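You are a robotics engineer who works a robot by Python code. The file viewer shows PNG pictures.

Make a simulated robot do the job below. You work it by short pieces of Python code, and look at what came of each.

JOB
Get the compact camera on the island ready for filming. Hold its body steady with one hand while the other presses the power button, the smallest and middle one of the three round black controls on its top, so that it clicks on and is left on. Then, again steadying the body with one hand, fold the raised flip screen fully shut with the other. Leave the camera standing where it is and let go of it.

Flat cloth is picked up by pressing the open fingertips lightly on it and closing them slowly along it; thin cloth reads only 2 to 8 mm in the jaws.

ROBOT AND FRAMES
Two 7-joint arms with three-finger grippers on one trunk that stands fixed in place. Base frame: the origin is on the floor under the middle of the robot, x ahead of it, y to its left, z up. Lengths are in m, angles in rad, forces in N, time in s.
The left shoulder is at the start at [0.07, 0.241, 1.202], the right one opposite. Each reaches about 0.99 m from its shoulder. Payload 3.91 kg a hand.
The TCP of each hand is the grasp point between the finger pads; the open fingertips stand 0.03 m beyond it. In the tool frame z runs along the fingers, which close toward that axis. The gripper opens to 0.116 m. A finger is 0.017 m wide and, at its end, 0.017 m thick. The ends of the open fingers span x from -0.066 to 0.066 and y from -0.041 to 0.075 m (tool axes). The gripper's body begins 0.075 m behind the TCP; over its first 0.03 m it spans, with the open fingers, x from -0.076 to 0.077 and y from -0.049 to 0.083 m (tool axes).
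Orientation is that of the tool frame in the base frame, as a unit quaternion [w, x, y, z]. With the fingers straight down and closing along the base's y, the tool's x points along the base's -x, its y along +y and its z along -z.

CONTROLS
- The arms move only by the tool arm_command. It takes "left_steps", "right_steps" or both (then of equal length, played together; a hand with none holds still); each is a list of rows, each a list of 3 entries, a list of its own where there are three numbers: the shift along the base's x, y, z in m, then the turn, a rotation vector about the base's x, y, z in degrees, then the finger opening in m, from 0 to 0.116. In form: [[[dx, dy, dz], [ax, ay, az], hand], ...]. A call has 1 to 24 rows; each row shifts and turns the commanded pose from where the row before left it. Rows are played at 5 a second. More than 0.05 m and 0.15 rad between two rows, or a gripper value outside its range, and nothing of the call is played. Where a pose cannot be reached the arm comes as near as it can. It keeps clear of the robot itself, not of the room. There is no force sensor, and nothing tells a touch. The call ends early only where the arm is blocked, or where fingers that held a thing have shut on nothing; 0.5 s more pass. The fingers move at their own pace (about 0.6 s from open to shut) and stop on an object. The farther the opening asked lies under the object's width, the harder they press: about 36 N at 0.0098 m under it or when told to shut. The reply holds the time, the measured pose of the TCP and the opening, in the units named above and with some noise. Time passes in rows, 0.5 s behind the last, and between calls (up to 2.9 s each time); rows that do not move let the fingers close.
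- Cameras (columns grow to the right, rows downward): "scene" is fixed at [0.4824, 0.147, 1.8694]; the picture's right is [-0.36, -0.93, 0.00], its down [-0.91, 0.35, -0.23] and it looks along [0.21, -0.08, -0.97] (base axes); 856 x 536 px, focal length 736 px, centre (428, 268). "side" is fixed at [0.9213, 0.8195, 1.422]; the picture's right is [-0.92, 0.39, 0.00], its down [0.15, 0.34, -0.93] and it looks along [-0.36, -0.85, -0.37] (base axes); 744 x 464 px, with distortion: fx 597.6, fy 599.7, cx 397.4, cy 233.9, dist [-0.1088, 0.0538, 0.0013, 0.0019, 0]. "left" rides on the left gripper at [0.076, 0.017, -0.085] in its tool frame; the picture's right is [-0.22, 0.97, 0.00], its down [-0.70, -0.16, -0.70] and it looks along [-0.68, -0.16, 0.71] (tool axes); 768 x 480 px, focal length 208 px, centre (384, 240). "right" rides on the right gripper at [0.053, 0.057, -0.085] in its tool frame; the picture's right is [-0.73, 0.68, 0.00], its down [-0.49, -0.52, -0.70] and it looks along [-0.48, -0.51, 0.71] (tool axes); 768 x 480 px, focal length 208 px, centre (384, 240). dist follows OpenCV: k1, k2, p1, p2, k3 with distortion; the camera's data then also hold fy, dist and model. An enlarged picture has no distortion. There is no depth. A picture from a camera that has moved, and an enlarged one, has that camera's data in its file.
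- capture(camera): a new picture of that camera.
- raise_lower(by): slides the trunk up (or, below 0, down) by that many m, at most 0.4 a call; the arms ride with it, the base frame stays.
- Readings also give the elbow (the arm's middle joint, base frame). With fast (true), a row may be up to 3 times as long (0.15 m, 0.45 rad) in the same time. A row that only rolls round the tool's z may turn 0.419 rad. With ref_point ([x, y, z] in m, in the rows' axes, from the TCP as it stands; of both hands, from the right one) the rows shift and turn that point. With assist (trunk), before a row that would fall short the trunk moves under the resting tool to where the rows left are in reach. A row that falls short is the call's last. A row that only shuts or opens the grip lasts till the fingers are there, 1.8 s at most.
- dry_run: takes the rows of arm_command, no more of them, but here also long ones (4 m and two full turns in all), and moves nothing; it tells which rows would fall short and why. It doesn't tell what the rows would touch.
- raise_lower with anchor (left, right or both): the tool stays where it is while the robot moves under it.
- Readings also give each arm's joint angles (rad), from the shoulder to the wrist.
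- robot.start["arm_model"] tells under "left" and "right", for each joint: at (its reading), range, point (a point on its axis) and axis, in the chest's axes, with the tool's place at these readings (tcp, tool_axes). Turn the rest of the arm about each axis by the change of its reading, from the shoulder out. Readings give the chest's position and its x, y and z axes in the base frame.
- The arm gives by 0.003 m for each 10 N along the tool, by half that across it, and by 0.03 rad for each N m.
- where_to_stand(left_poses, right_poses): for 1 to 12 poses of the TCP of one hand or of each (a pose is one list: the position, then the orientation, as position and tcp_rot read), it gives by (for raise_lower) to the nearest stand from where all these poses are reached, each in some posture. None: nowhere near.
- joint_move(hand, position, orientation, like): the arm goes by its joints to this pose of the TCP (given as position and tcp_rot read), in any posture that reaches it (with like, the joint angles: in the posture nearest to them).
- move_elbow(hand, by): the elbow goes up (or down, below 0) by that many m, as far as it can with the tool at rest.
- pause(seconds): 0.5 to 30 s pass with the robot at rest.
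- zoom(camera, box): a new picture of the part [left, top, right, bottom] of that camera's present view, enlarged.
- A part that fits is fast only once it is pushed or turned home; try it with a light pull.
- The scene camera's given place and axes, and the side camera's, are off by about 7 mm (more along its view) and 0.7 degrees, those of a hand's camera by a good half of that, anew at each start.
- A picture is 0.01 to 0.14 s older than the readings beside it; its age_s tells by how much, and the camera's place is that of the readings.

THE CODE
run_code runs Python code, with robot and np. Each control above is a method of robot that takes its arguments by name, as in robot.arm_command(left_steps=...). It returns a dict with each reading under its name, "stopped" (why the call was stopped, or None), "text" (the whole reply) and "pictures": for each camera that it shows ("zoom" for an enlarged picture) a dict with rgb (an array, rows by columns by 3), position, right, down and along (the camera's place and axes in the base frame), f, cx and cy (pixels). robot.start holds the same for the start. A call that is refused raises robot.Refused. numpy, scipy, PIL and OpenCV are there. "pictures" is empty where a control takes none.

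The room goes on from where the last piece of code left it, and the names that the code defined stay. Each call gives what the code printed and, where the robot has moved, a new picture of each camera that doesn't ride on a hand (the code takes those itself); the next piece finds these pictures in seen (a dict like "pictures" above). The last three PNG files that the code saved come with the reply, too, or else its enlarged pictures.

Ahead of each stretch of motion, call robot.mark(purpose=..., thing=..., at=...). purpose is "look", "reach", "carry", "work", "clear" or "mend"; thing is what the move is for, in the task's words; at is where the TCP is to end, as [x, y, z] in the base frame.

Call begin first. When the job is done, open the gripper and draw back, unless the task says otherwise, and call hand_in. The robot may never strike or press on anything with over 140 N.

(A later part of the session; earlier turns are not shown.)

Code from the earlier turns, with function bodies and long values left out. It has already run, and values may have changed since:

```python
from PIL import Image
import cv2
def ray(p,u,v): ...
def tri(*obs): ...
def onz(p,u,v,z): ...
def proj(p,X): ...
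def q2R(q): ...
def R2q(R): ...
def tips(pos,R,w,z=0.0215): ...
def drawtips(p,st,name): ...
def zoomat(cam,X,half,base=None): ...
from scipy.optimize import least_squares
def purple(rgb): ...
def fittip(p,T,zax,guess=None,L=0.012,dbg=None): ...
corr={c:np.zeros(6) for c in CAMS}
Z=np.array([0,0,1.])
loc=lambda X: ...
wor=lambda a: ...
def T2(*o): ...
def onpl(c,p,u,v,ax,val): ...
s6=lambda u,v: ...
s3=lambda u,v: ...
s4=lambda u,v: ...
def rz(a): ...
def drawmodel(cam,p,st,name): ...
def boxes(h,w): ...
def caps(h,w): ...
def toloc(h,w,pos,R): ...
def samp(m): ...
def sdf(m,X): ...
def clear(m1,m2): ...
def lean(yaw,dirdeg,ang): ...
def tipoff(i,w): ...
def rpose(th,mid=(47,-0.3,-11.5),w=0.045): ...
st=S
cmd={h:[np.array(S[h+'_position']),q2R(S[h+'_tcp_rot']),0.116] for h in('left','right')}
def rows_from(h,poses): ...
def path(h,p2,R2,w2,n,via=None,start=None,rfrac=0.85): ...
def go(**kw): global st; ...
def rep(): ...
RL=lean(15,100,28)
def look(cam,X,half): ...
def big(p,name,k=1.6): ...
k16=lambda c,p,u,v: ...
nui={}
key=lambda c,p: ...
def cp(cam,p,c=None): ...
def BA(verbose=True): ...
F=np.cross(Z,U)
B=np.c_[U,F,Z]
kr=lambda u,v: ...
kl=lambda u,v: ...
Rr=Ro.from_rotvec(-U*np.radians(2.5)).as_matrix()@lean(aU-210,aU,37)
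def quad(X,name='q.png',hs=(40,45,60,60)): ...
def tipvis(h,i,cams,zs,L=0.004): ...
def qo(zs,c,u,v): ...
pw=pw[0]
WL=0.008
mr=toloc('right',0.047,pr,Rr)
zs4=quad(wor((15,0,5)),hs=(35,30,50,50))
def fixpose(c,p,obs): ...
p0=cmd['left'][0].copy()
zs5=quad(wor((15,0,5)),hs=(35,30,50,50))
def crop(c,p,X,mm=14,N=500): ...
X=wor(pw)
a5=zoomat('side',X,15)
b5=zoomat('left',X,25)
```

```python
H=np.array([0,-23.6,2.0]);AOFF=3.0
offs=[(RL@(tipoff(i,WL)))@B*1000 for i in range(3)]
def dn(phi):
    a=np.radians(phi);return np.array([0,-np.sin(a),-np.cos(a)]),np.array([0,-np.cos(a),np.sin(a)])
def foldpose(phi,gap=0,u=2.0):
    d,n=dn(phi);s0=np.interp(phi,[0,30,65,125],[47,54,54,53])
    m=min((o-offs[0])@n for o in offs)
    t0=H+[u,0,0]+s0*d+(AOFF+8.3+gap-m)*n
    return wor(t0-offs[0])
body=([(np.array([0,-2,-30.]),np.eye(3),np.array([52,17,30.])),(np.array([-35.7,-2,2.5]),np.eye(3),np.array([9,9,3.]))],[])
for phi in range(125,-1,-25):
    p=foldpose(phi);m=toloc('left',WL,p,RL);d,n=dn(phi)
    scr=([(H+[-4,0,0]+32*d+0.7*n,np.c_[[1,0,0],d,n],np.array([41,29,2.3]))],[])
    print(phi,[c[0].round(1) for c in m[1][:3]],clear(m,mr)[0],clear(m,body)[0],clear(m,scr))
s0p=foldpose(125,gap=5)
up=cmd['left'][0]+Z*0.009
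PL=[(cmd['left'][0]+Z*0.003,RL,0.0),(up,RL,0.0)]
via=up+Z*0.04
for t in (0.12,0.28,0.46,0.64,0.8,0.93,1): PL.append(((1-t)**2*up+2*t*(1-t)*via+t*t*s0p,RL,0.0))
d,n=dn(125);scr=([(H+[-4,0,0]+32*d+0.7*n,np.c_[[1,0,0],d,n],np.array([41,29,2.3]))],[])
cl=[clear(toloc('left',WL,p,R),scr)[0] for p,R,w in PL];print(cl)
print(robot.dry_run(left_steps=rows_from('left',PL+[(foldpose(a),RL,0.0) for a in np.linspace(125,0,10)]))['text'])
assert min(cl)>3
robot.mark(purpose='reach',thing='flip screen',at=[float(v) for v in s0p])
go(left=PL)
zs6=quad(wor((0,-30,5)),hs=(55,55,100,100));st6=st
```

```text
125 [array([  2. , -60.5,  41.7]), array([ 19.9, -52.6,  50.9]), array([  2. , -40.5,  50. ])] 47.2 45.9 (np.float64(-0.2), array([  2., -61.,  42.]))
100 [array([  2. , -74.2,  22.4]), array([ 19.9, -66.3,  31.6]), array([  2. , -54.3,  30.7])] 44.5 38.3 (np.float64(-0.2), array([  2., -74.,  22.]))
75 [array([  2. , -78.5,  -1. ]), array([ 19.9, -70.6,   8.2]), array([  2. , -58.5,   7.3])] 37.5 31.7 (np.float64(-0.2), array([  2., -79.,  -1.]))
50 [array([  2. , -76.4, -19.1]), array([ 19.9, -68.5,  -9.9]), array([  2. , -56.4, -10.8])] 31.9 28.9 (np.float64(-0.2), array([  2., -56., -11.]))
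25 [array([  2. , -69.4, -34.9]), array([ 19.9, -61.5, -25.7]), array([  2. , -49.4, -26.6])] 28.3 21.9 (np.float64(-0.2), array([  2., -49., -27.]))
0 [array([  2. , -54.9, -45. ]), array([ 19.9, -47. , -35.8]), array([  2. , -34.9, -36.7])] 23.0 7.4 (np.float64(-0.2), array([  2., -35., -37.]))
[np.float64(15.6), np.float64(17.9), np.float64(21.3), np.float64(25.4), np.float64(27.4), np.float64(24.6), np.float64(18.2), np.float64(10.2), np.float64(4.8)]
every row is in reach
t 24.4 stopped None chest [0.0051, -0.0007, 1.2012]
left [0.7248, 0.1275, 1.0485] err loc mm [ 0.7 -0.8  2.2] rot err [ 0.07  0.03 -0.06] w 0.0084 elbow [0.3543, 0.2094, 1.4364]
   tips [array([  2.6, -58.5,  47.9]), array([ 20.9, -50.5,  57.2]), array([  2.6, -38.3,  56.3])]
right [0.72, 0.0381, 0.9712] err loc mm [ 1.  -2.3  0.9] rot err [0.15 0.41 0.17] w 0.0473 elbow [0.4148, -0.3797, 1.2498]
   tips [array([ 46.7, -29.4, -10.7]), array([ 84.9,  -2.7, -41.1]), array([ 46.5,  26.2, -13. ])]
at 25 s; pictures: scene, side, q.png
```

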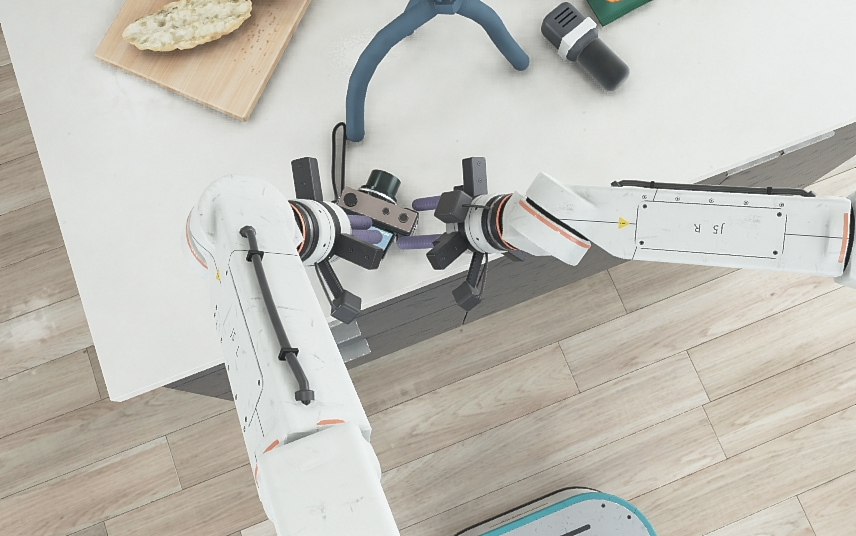

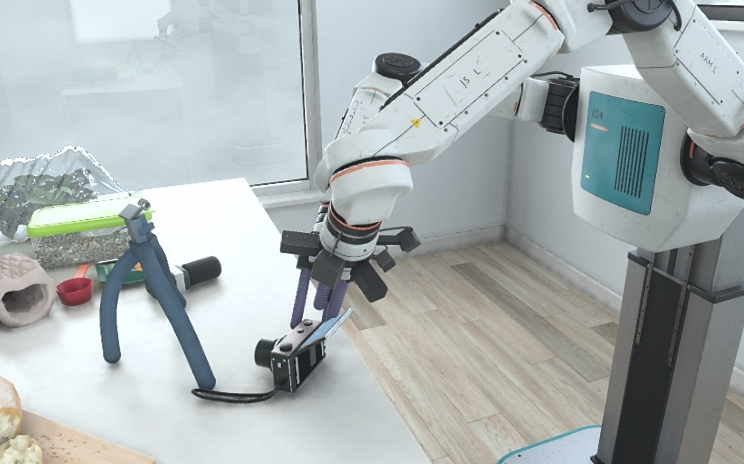

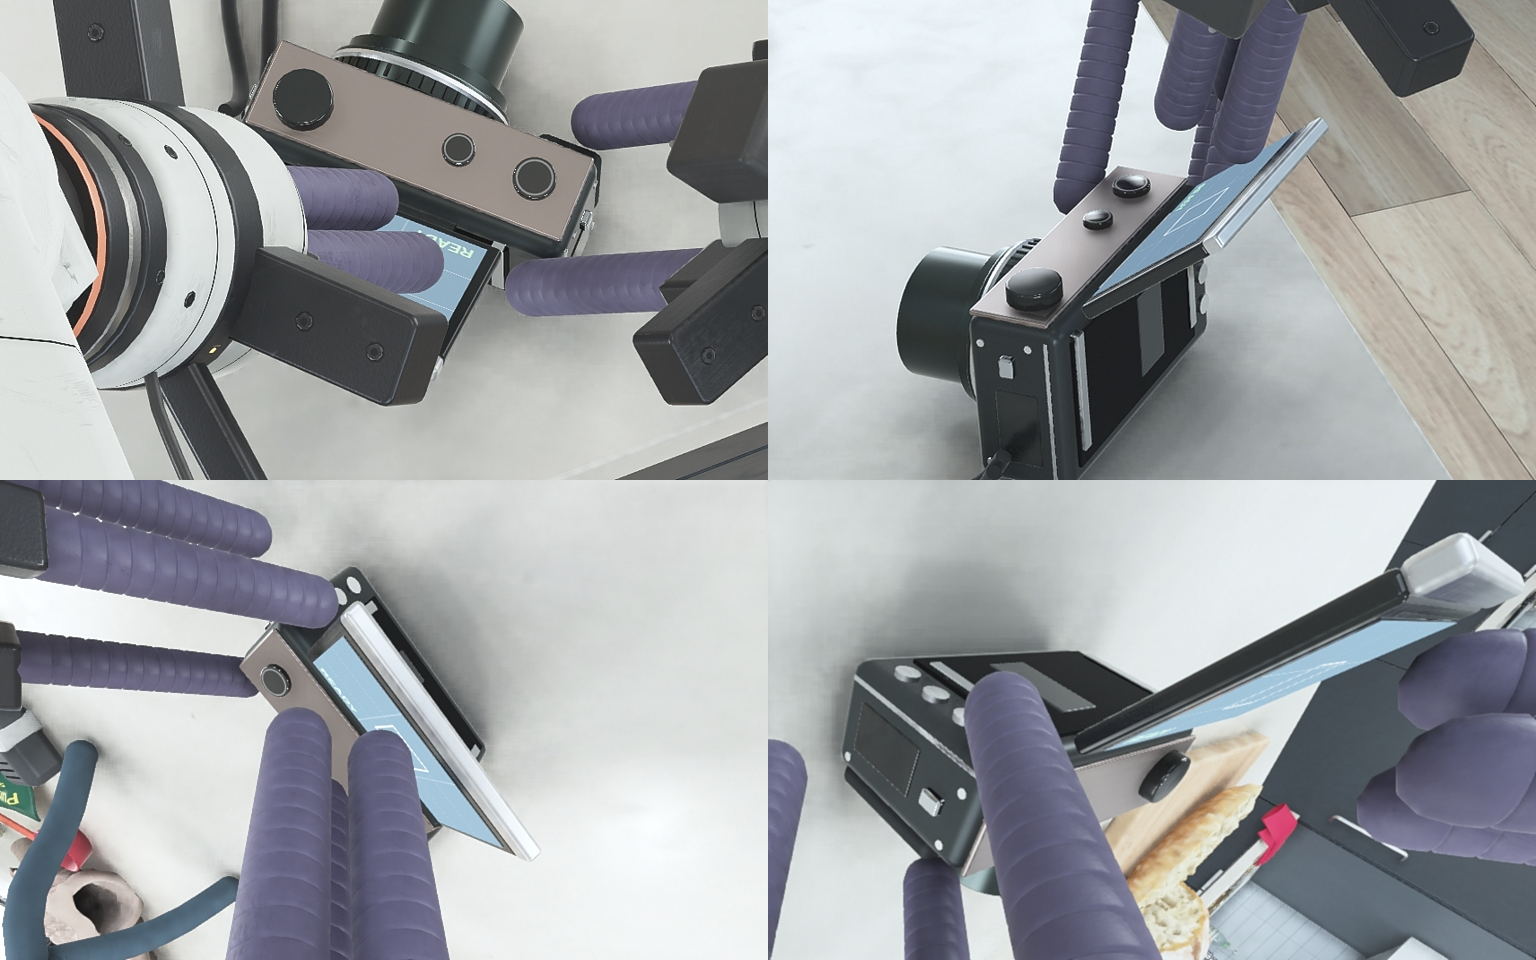

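```python
robot.mark(purpose='work',thing='flip screen',at=[float(v) for v in foldpose(0)])
go(left=[(foldpose(125,gap=1.5),RL,0.0)]+[(foldpose(a),RL,0.0) for a in(122,116,109,101,93,85,77,69,62,55)])
zs7=quad(wor((0,-30,-15)),hs=(55,55,100,100));st7=st
```

```text
t 27.0 stopped None chest [0.0052, -0.0008, 1.2016]
left [0.711, 0.1401, 0.9856] err loc mm [ 0.5 -0.1  1. ] rot err [-0.   -0.06 -0.09] w 0.0084 elbow [0.3706, 0.2134, 1.4163]
   tips [array([  2.4, -77.3, -15. ]), array([ 20.6, -69.3,  -5.7]), array([  2.4, -57. ,  -6.6])]
right [0.72, 0.0383, 0.9712] err loc mm [ 0.9 -2.4  0.9] rot err [0.3  0.42 0.12] w 0.0473 elbow [0.4115, -0.3782, 1.2534]
   tips [array([ 46.5, -29.5, -10.8]), array([ 84.7,  -2.7, -41.1]), array([ 46.4,  26.1, -12.9])]
at 27 s; pictures: scene, side, q.png
```

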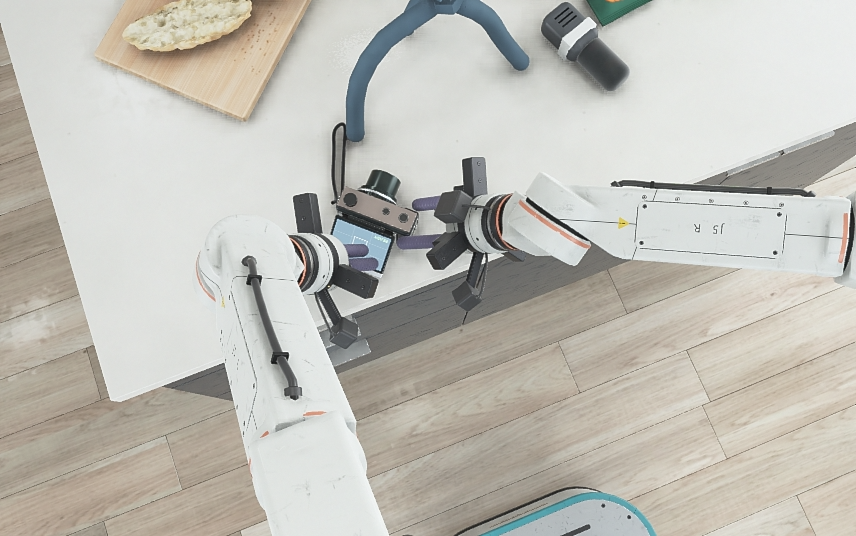

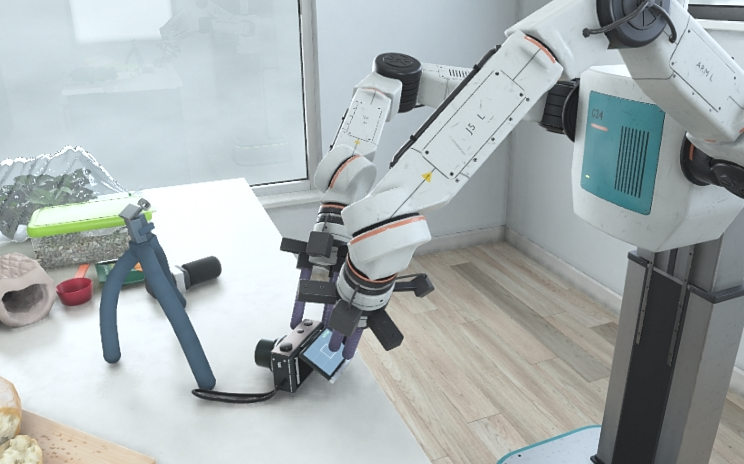

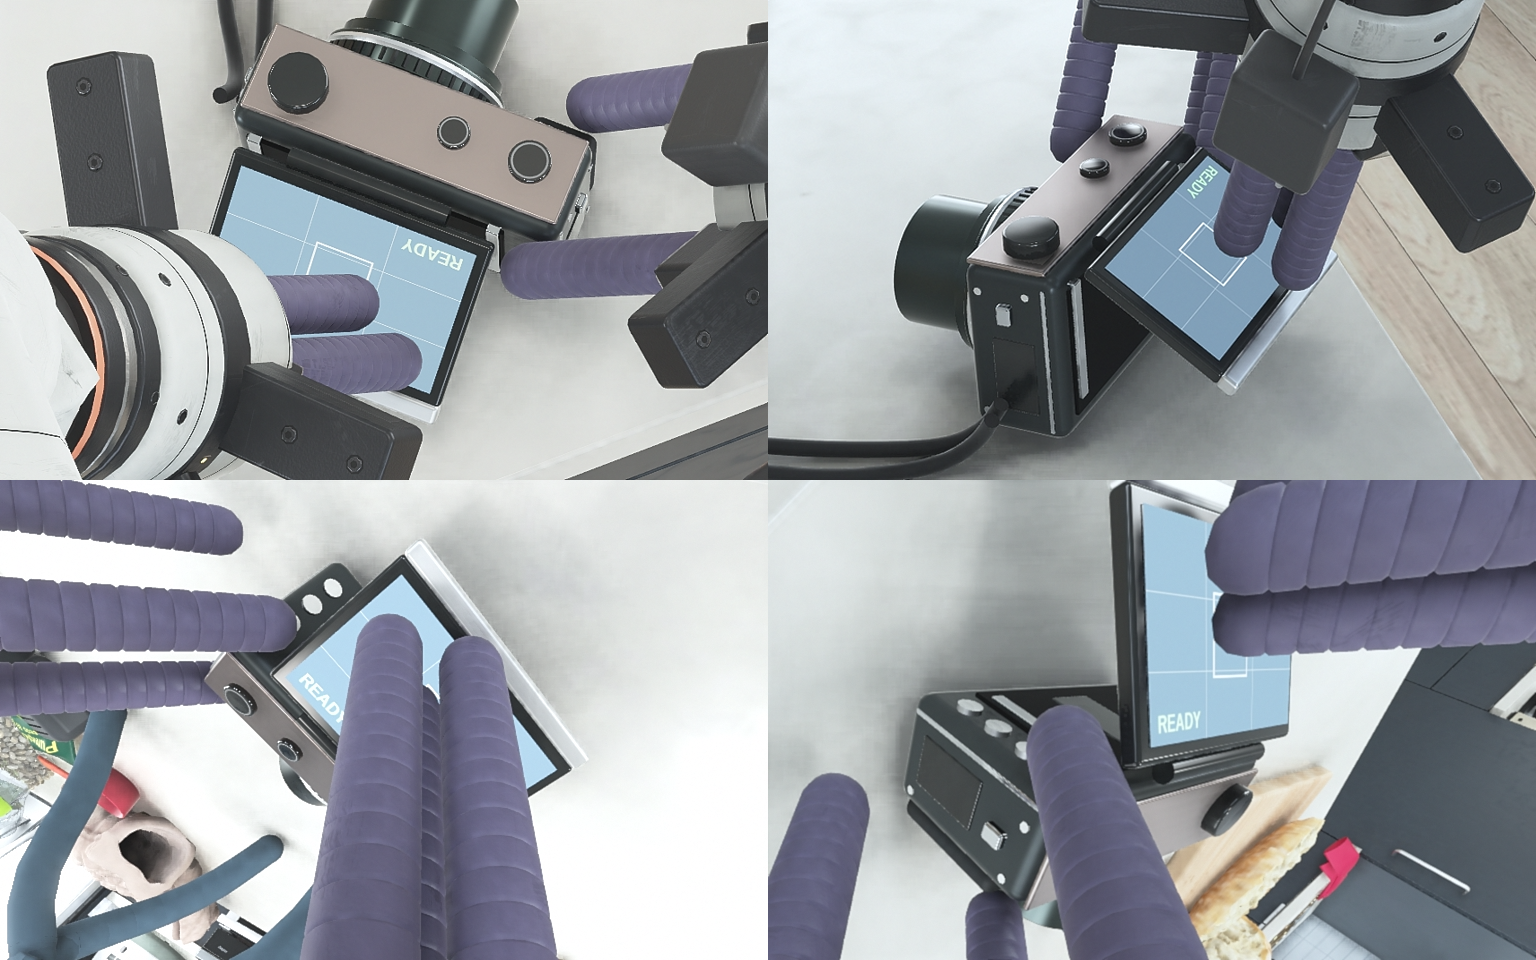

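```python
print('root L',T2(qo(zs7,'scene',235,149),qo(zs7,'side',1091,268)))
print('disp TL',T2(qo(zs7,'scene',243,165),qo(zs7,'side',1105,267)))
for uv in[(1219,360),(1234,386),(1229,395),(1091,268),(1087,274),(1098,243)]: print(uv,onpl(*qo(zs7,'side',*uv),0,-44.2),onpl(*qo(zs7,'side',*uv),0,-41),onpl(*qo(zs7,'side',*uv),0,-29.5))
go(left=[(foldpose(a),RL,0.0) for a in(50,43,36,29,22,16,10,6,2.5,0)])
zs8=quad(wor((0,-20,-25)),hs=(50,45,90,80));st8=st
```

```text
root L (array([-44.4, -28. ,   3.6]), array([0.4, 0.4]))
disp TL (array([-40.8, -31.2,   2.3]), array([0.1, 0.1]))
(1219, 360) [-44.2 -71.  -21. ] [-41.  -69.4 -23.5] [-29.5 -63.7 -32.4]
(1234, 386) [-44.2 -75.7 -29.5] [-41.  -74.1 -32.1] [-29.5 -68.5 -41.2]
(1229, 395) [-44.2 -73.8 -33.3] [-41.  -72.2 -35.9] [-29.5 -66.6 -45. ]
(1091, 268) [-44.2 -28.3   3.4] [-41.  -26.5   1.1] [-29.5 -20.   -7.4]
(1087, 274) [-44.2 -26.7   0.9] [-41.  -24.9  -1.5] [-29.5 -18.4 -10. ]
(1098, 243) [-44.2 -31.4  13.1] [-41.  -29.6  10.8] [-29.5 -23.1   2.5]
t 31.4 stopped None chest [0.0049, -0.0006, 1.2016]
left [0.7256, 0.1271, 0.9573] err loc mm [ 0.5 -2.7  1.8] rot err [-0.07  0.04 -0.2 ] w 0.0084 elbow [0.3877, 0.209, 1.391]
   tips [array([  2.4, -57.7, -43.3]), array([ 20.6, -49.8, -34. ]), array([  2.4, -37.4, -34.9])]
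right [0.72, 0.0383, 0.9712] err loc mm [ 0.9 -2.4  0.9] rot err [0.11 0.41 0.06] w 0.0473 elbow [0.4115, -0.3782, 1.2534]
   tips [array([ 46.5, -29.5, -10.7]), array([ 84.8,  -2.8, -41.1]), array([ 46.4,  26.1, -13. ])]
at 32 s; pictures: scene, side, q.png
```

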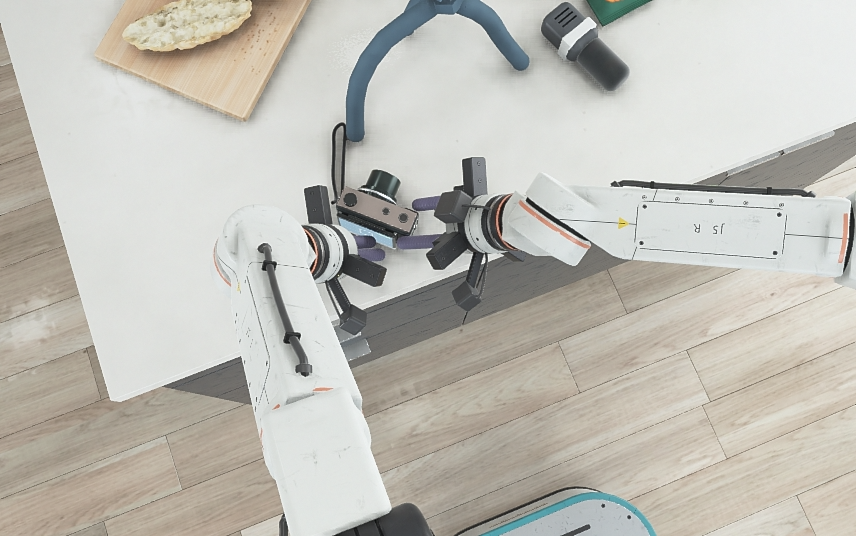

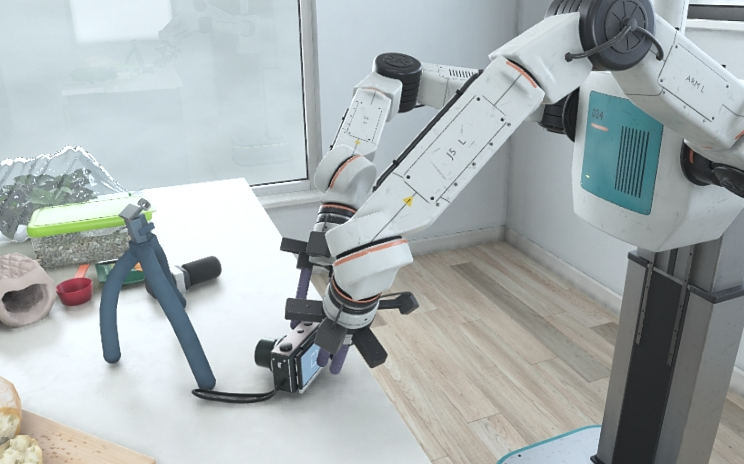

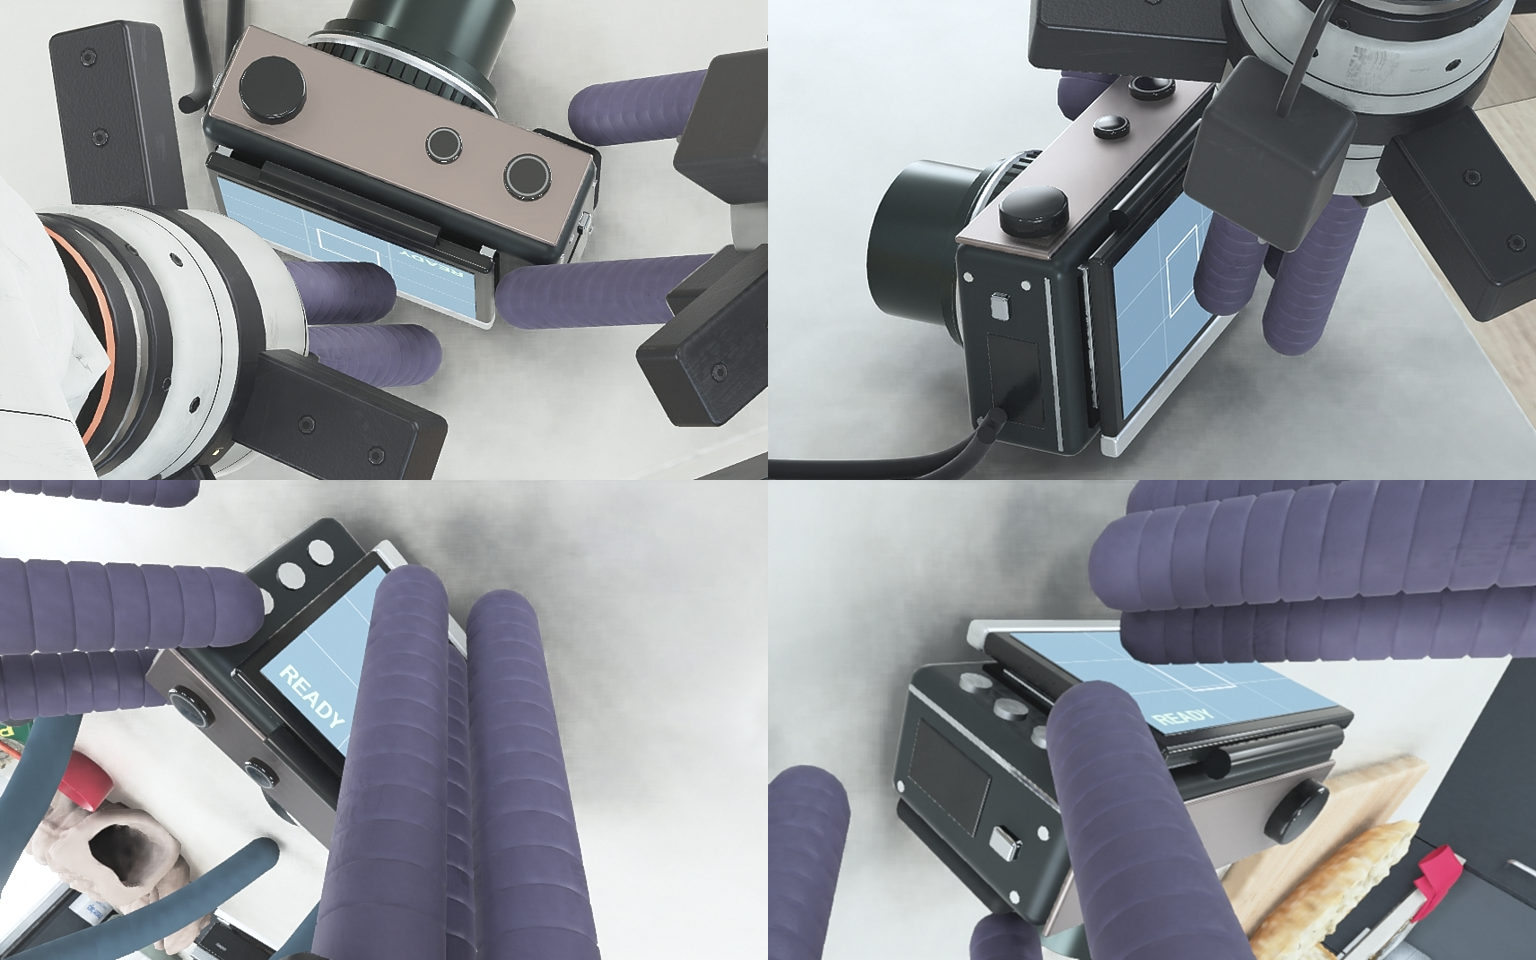

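```python
a8=zoomat('side',wor((-35,-20,-28)),32);b8=zoomat('right',wor((36,-20,-30)),60);c8=zoomat('scene',wor((0,-20,-15))+[0,0.012,0],36)
big(a8,'a.png',1.8);big(b8,'b.png',1.8);big(c8,'c.png',1.8)
```

```text
at 34 s; pictures: a.png, b.png, c.png
```

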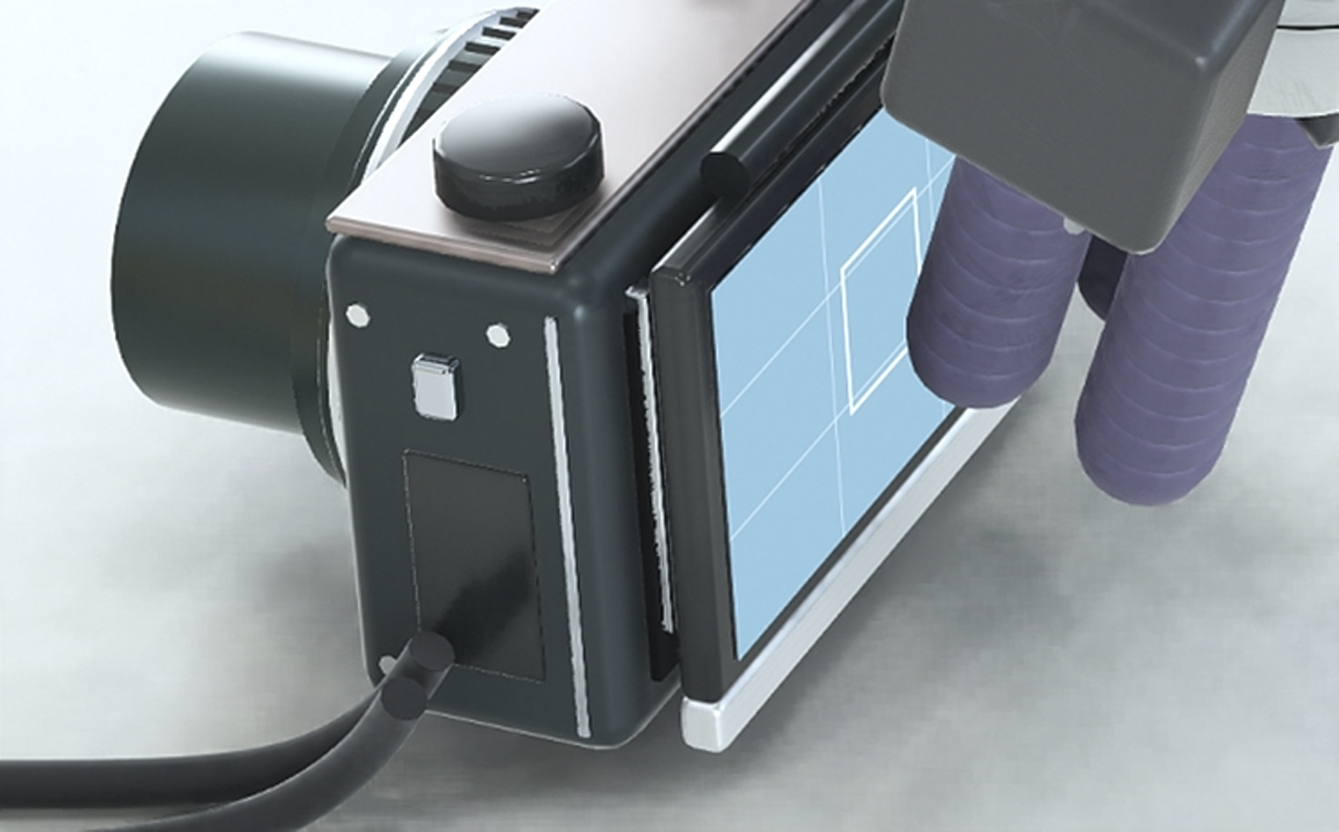

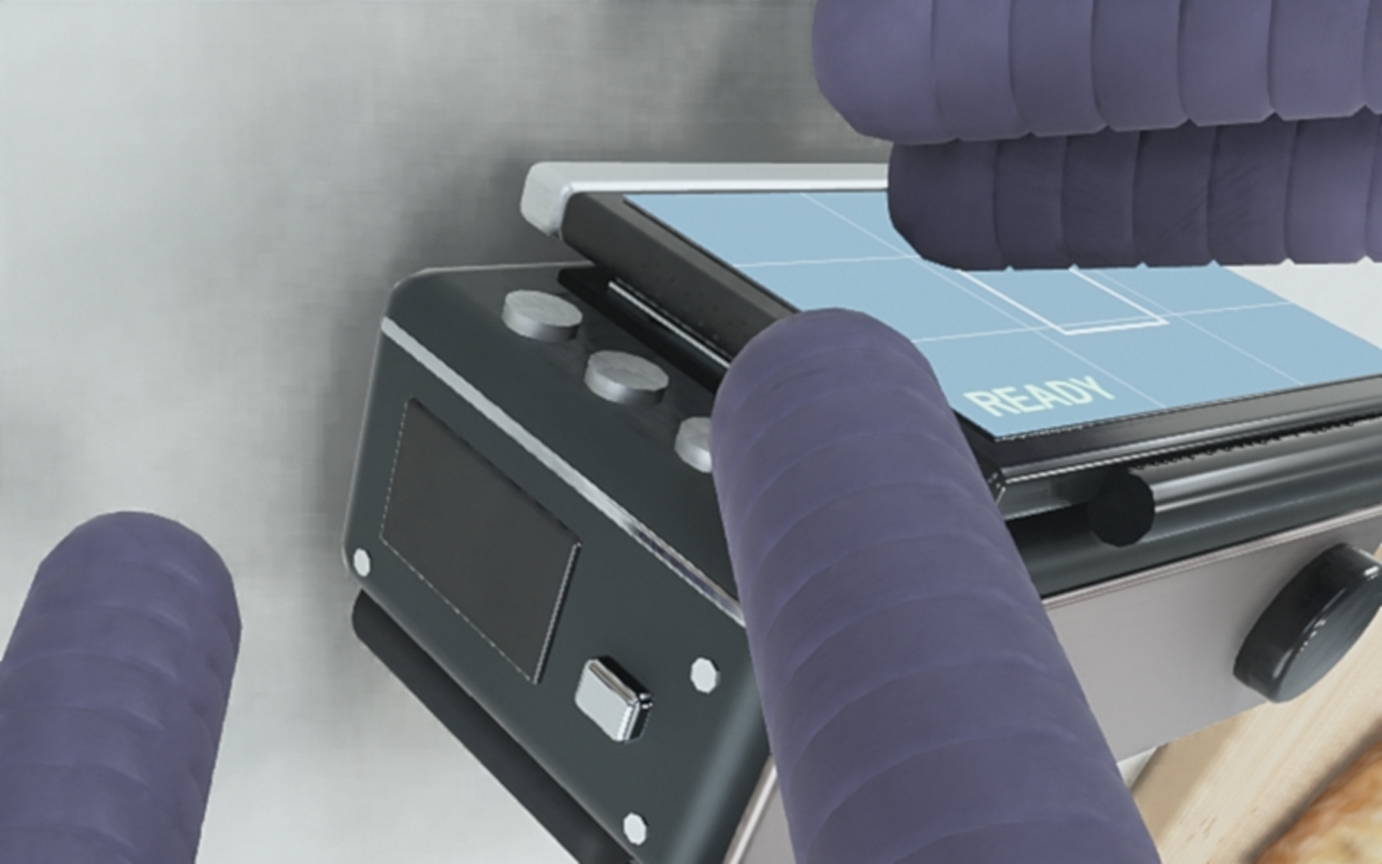

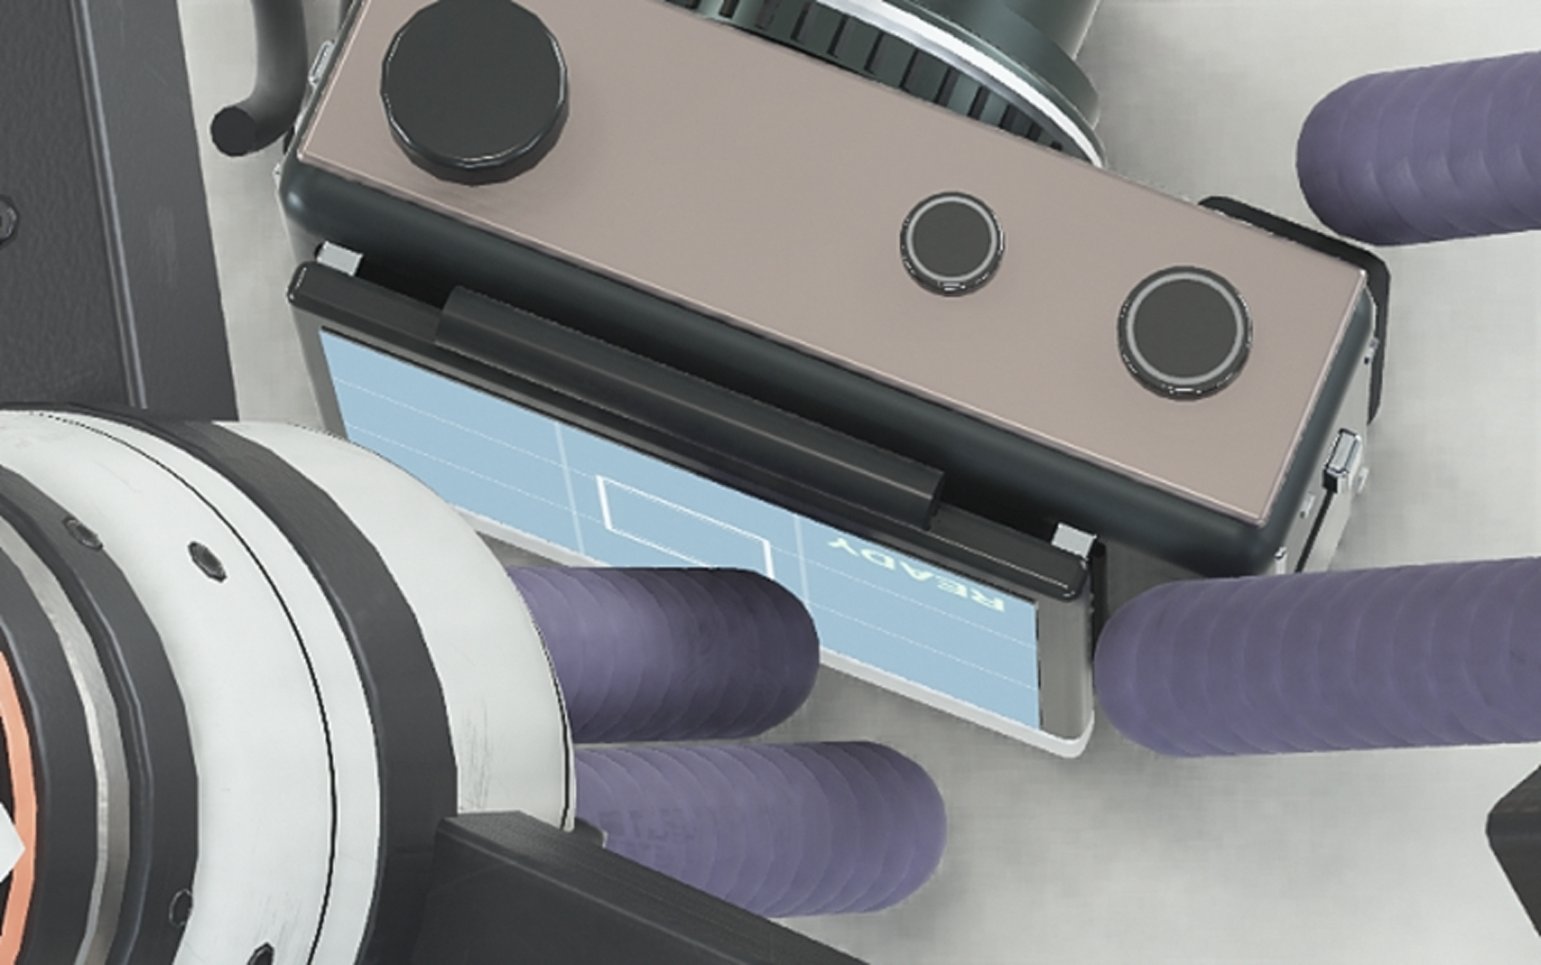

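```python
k18=lambda c,p,u,v:(c,p,(u+.5)/1.8-.5,(v+.5)/1.8-.5)
for nm,a,b,u in[('screen',(711,293),(737,659),-40.8),('seam',(550,318),(585,737),-51)]:
    A=onpl(*k18('side',a8,*a),0,u);Bq=onpl(*k18('side',a8,*b),0,u);print(nm,A,Bq,np.degrees(np.arctan2(A[1]-Bq[1],A[2]-Bq[2])))
p0=cmd['left'][0];pe=p0+np.array([-0.06,0.14,0.14])
robot.mark(purpose='clear',thing='flip screen',at=[float(v) for v in pe])
go(left=path('left',pe,RL,0.0,11,via=p0-F*0.055+Z*0.015))
zs9=quad(wor((0,-20,-25)),hs=(50,45,50,80));st9=st
```

```text
screen [-40.8 -27.3  -4.5] [-40.8 -27.3 -50.9] 0.0
seam [-51.  -13.7  -4. ] [-51.  -13.9 -57.1] 0.2158022921879007
t 37.1 stopped None chest [0.0059, -0.0011, 1.2006]
left [0.6663, 0.2651, 1.0954] err loc mm [ 1.5 -0.8 -0.1] rot err [ 0.18 -0.03 -0.17] w 0.0084 elbow [0.3105, 0.2739, 1.4839]
   tips [array([ -61.3, -193.7,   94.8]), array([ -43. , -185.7,  104.1]), array([ -61.2, -173.4,  103.3])]
right [0.72, 0.0384, 0.9712] err loc mm [ 0.8 -2.5  0.9] rot err [0.07 0.51 0.21] w 0.0473 elbow [0.4103, -0.3785, 1.2514]
   tips [array([ 46.5, -29.6, -10.6]), array([ 84.6,  -2.9, -41.1]), array([ 46.2,  26. , -13. ])]
at 37 s; pictures: scene, side, q.png
```

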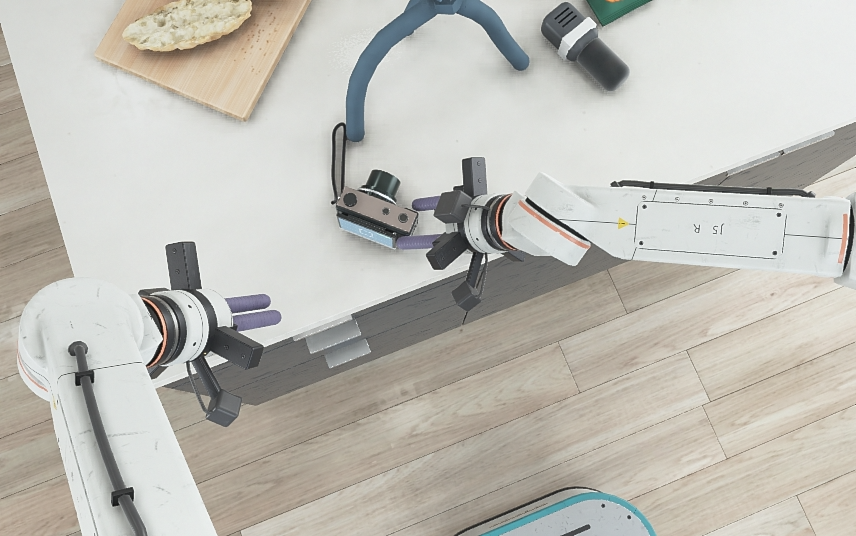

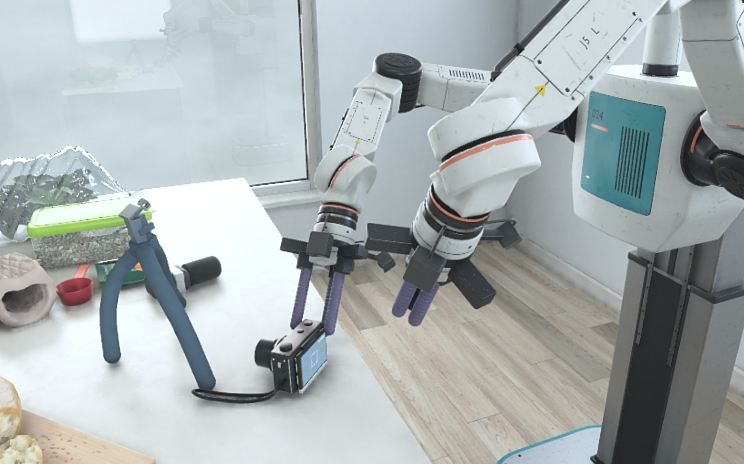

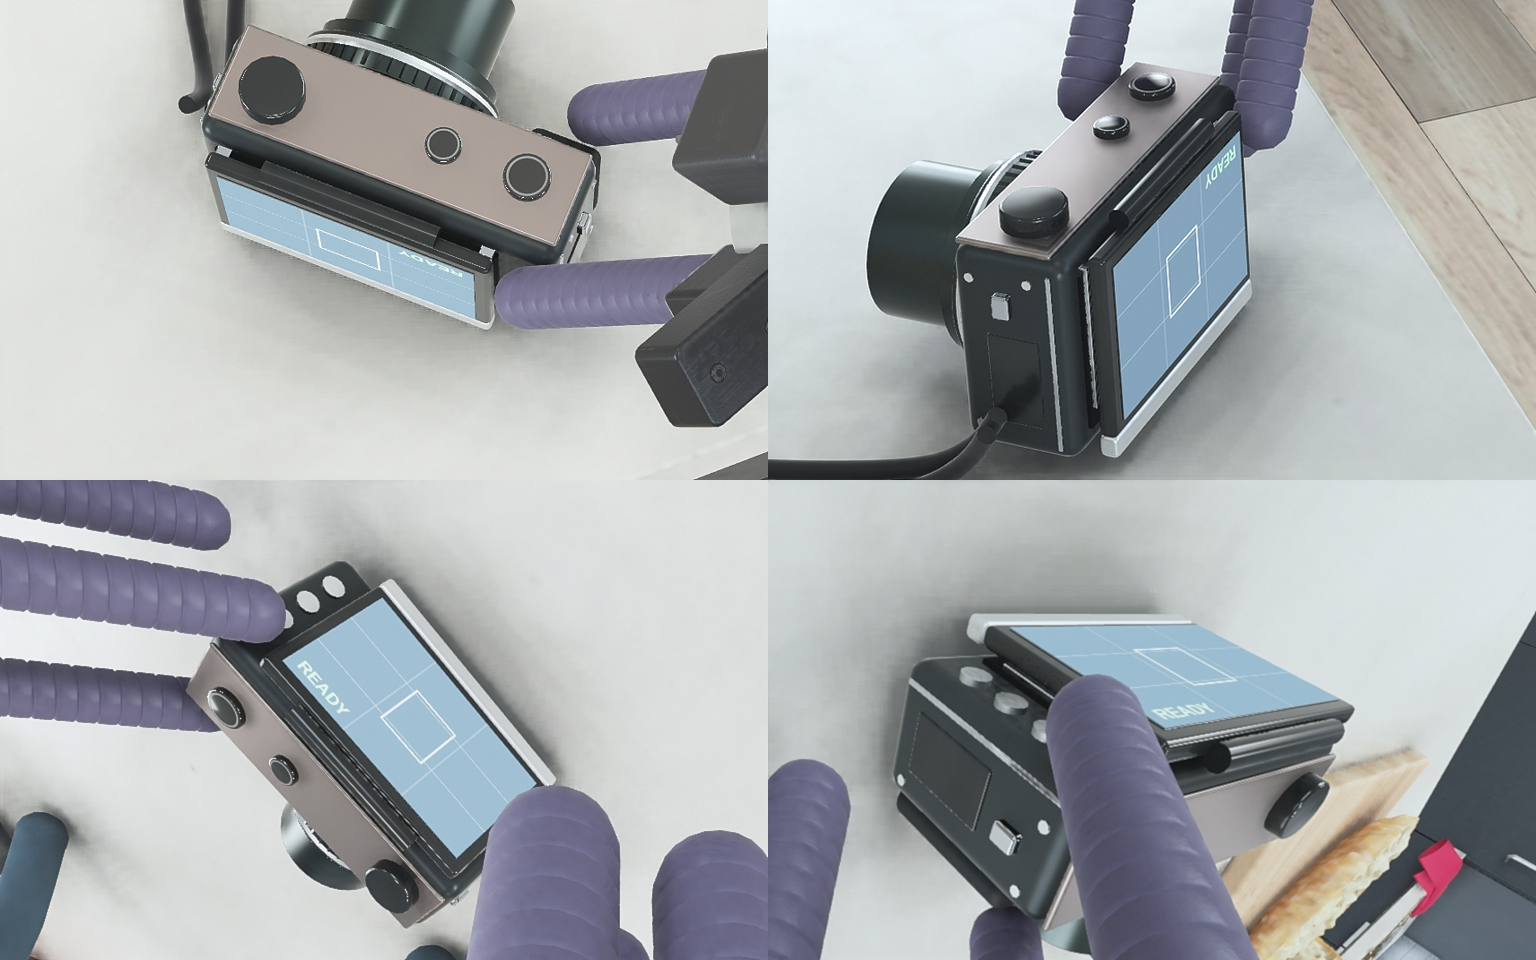

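```python
p0=cmd['right'][0];pe=p0-Rr[:,2]*0.17
PRr=[(p0,Rr,w) for w in(0.047,0.053,0.059,0.059,0.059)]+[(p,R,0.059 if np.linalg.norm(p-p0)<0.07 else 0.116) for p,R,w in path('right',pe,Rr,0.059,11)]
PLl=[(cmd['left'][0],RL,0.0 if w<0.1 else 0.116) for _,_,w in PRr]
robot.mark(purpose='clear',thing='compact camera',at=[float(v) for v in pe])
go(right=PRr,left=PLl)
zs10=quad(wor((0,-5,-25)),hs=(55,50,50,50))
```

```text
t 41.5 stopped None chest [0.0058, -0.0011, 1.2006]
left [0.6664, 0.2645, 1.0964] err loc mm [ 1.9 -0.4  0.9] rot err [-0.04 -0.28 -0.25] w 0.1158 elbow [0.313, 0.2766, 1.4806]
   tips [array([ -86.5, -233.1,   70.6]), array([   8.7, -191.5,  119.9]), array([ -86.3, -126.9,  114.7])]
right [0.6559, -0.0425, 1.1055] err loc mm [ 1.5 -2.5 -0.4] rot err [0.03 0.08 0.22] w 0.1153 elbow [0.34, -0.4681, 1.3163]
   tips [array([136.1, -52.8, 135. ]), array([215.1,   2.2,  72.8]), array([135.7,  61.7, 130.1])]
at 41 s; pictures: scene, side, q.png
```

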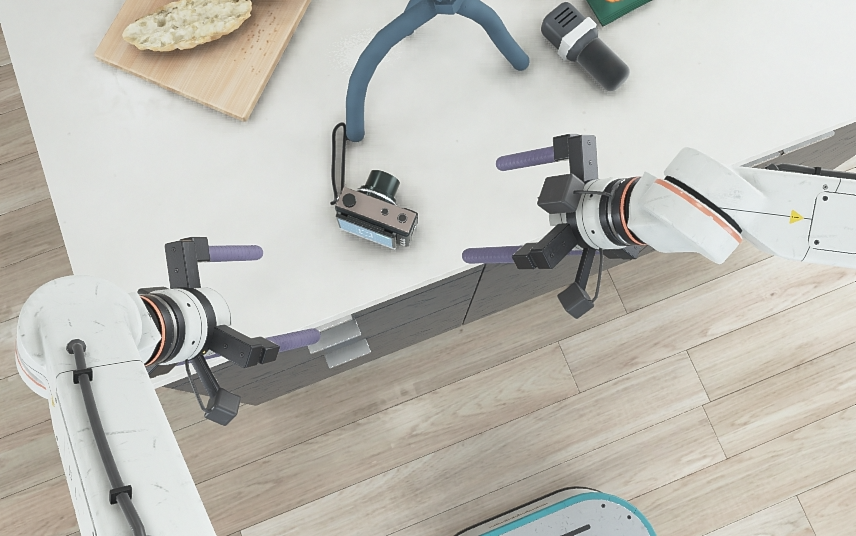

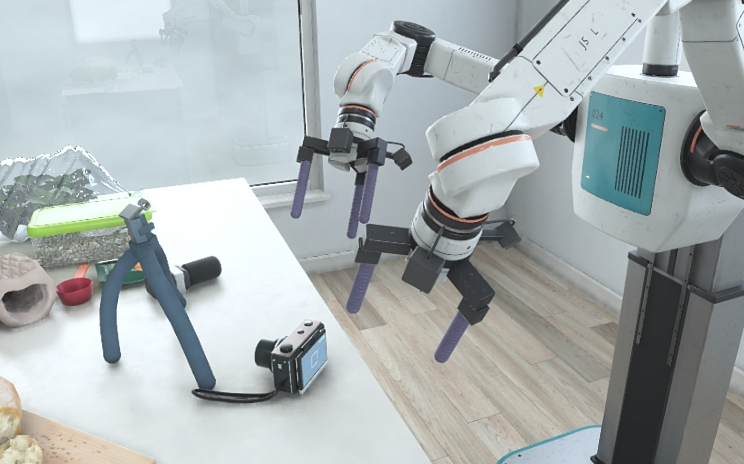

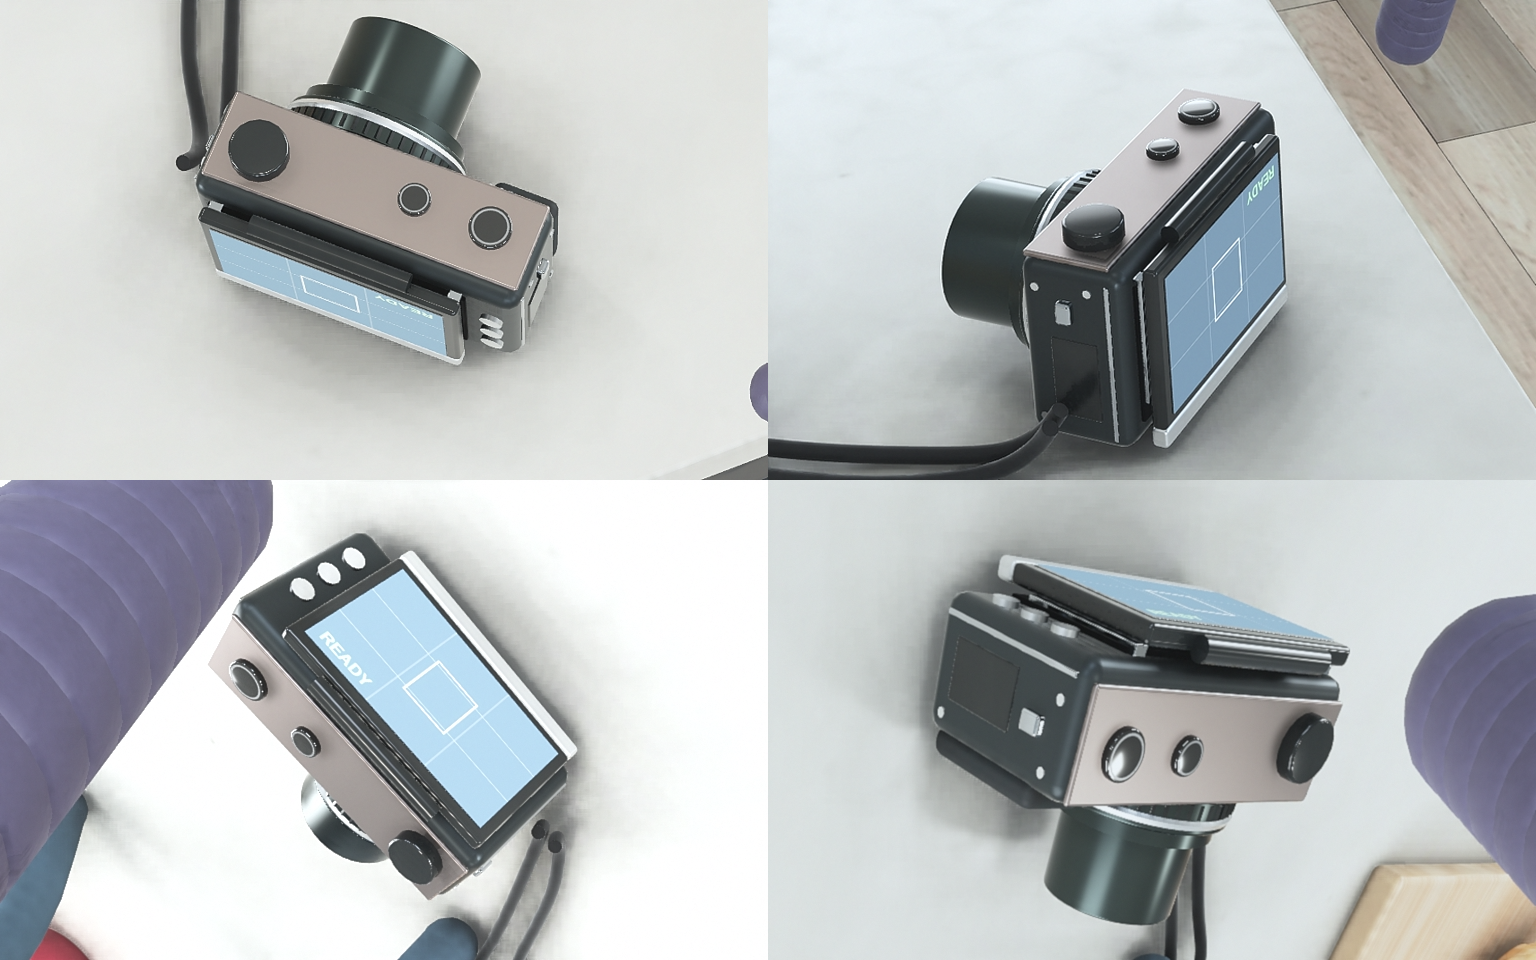

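Request:
hand_in()

```text
Handed in.
```

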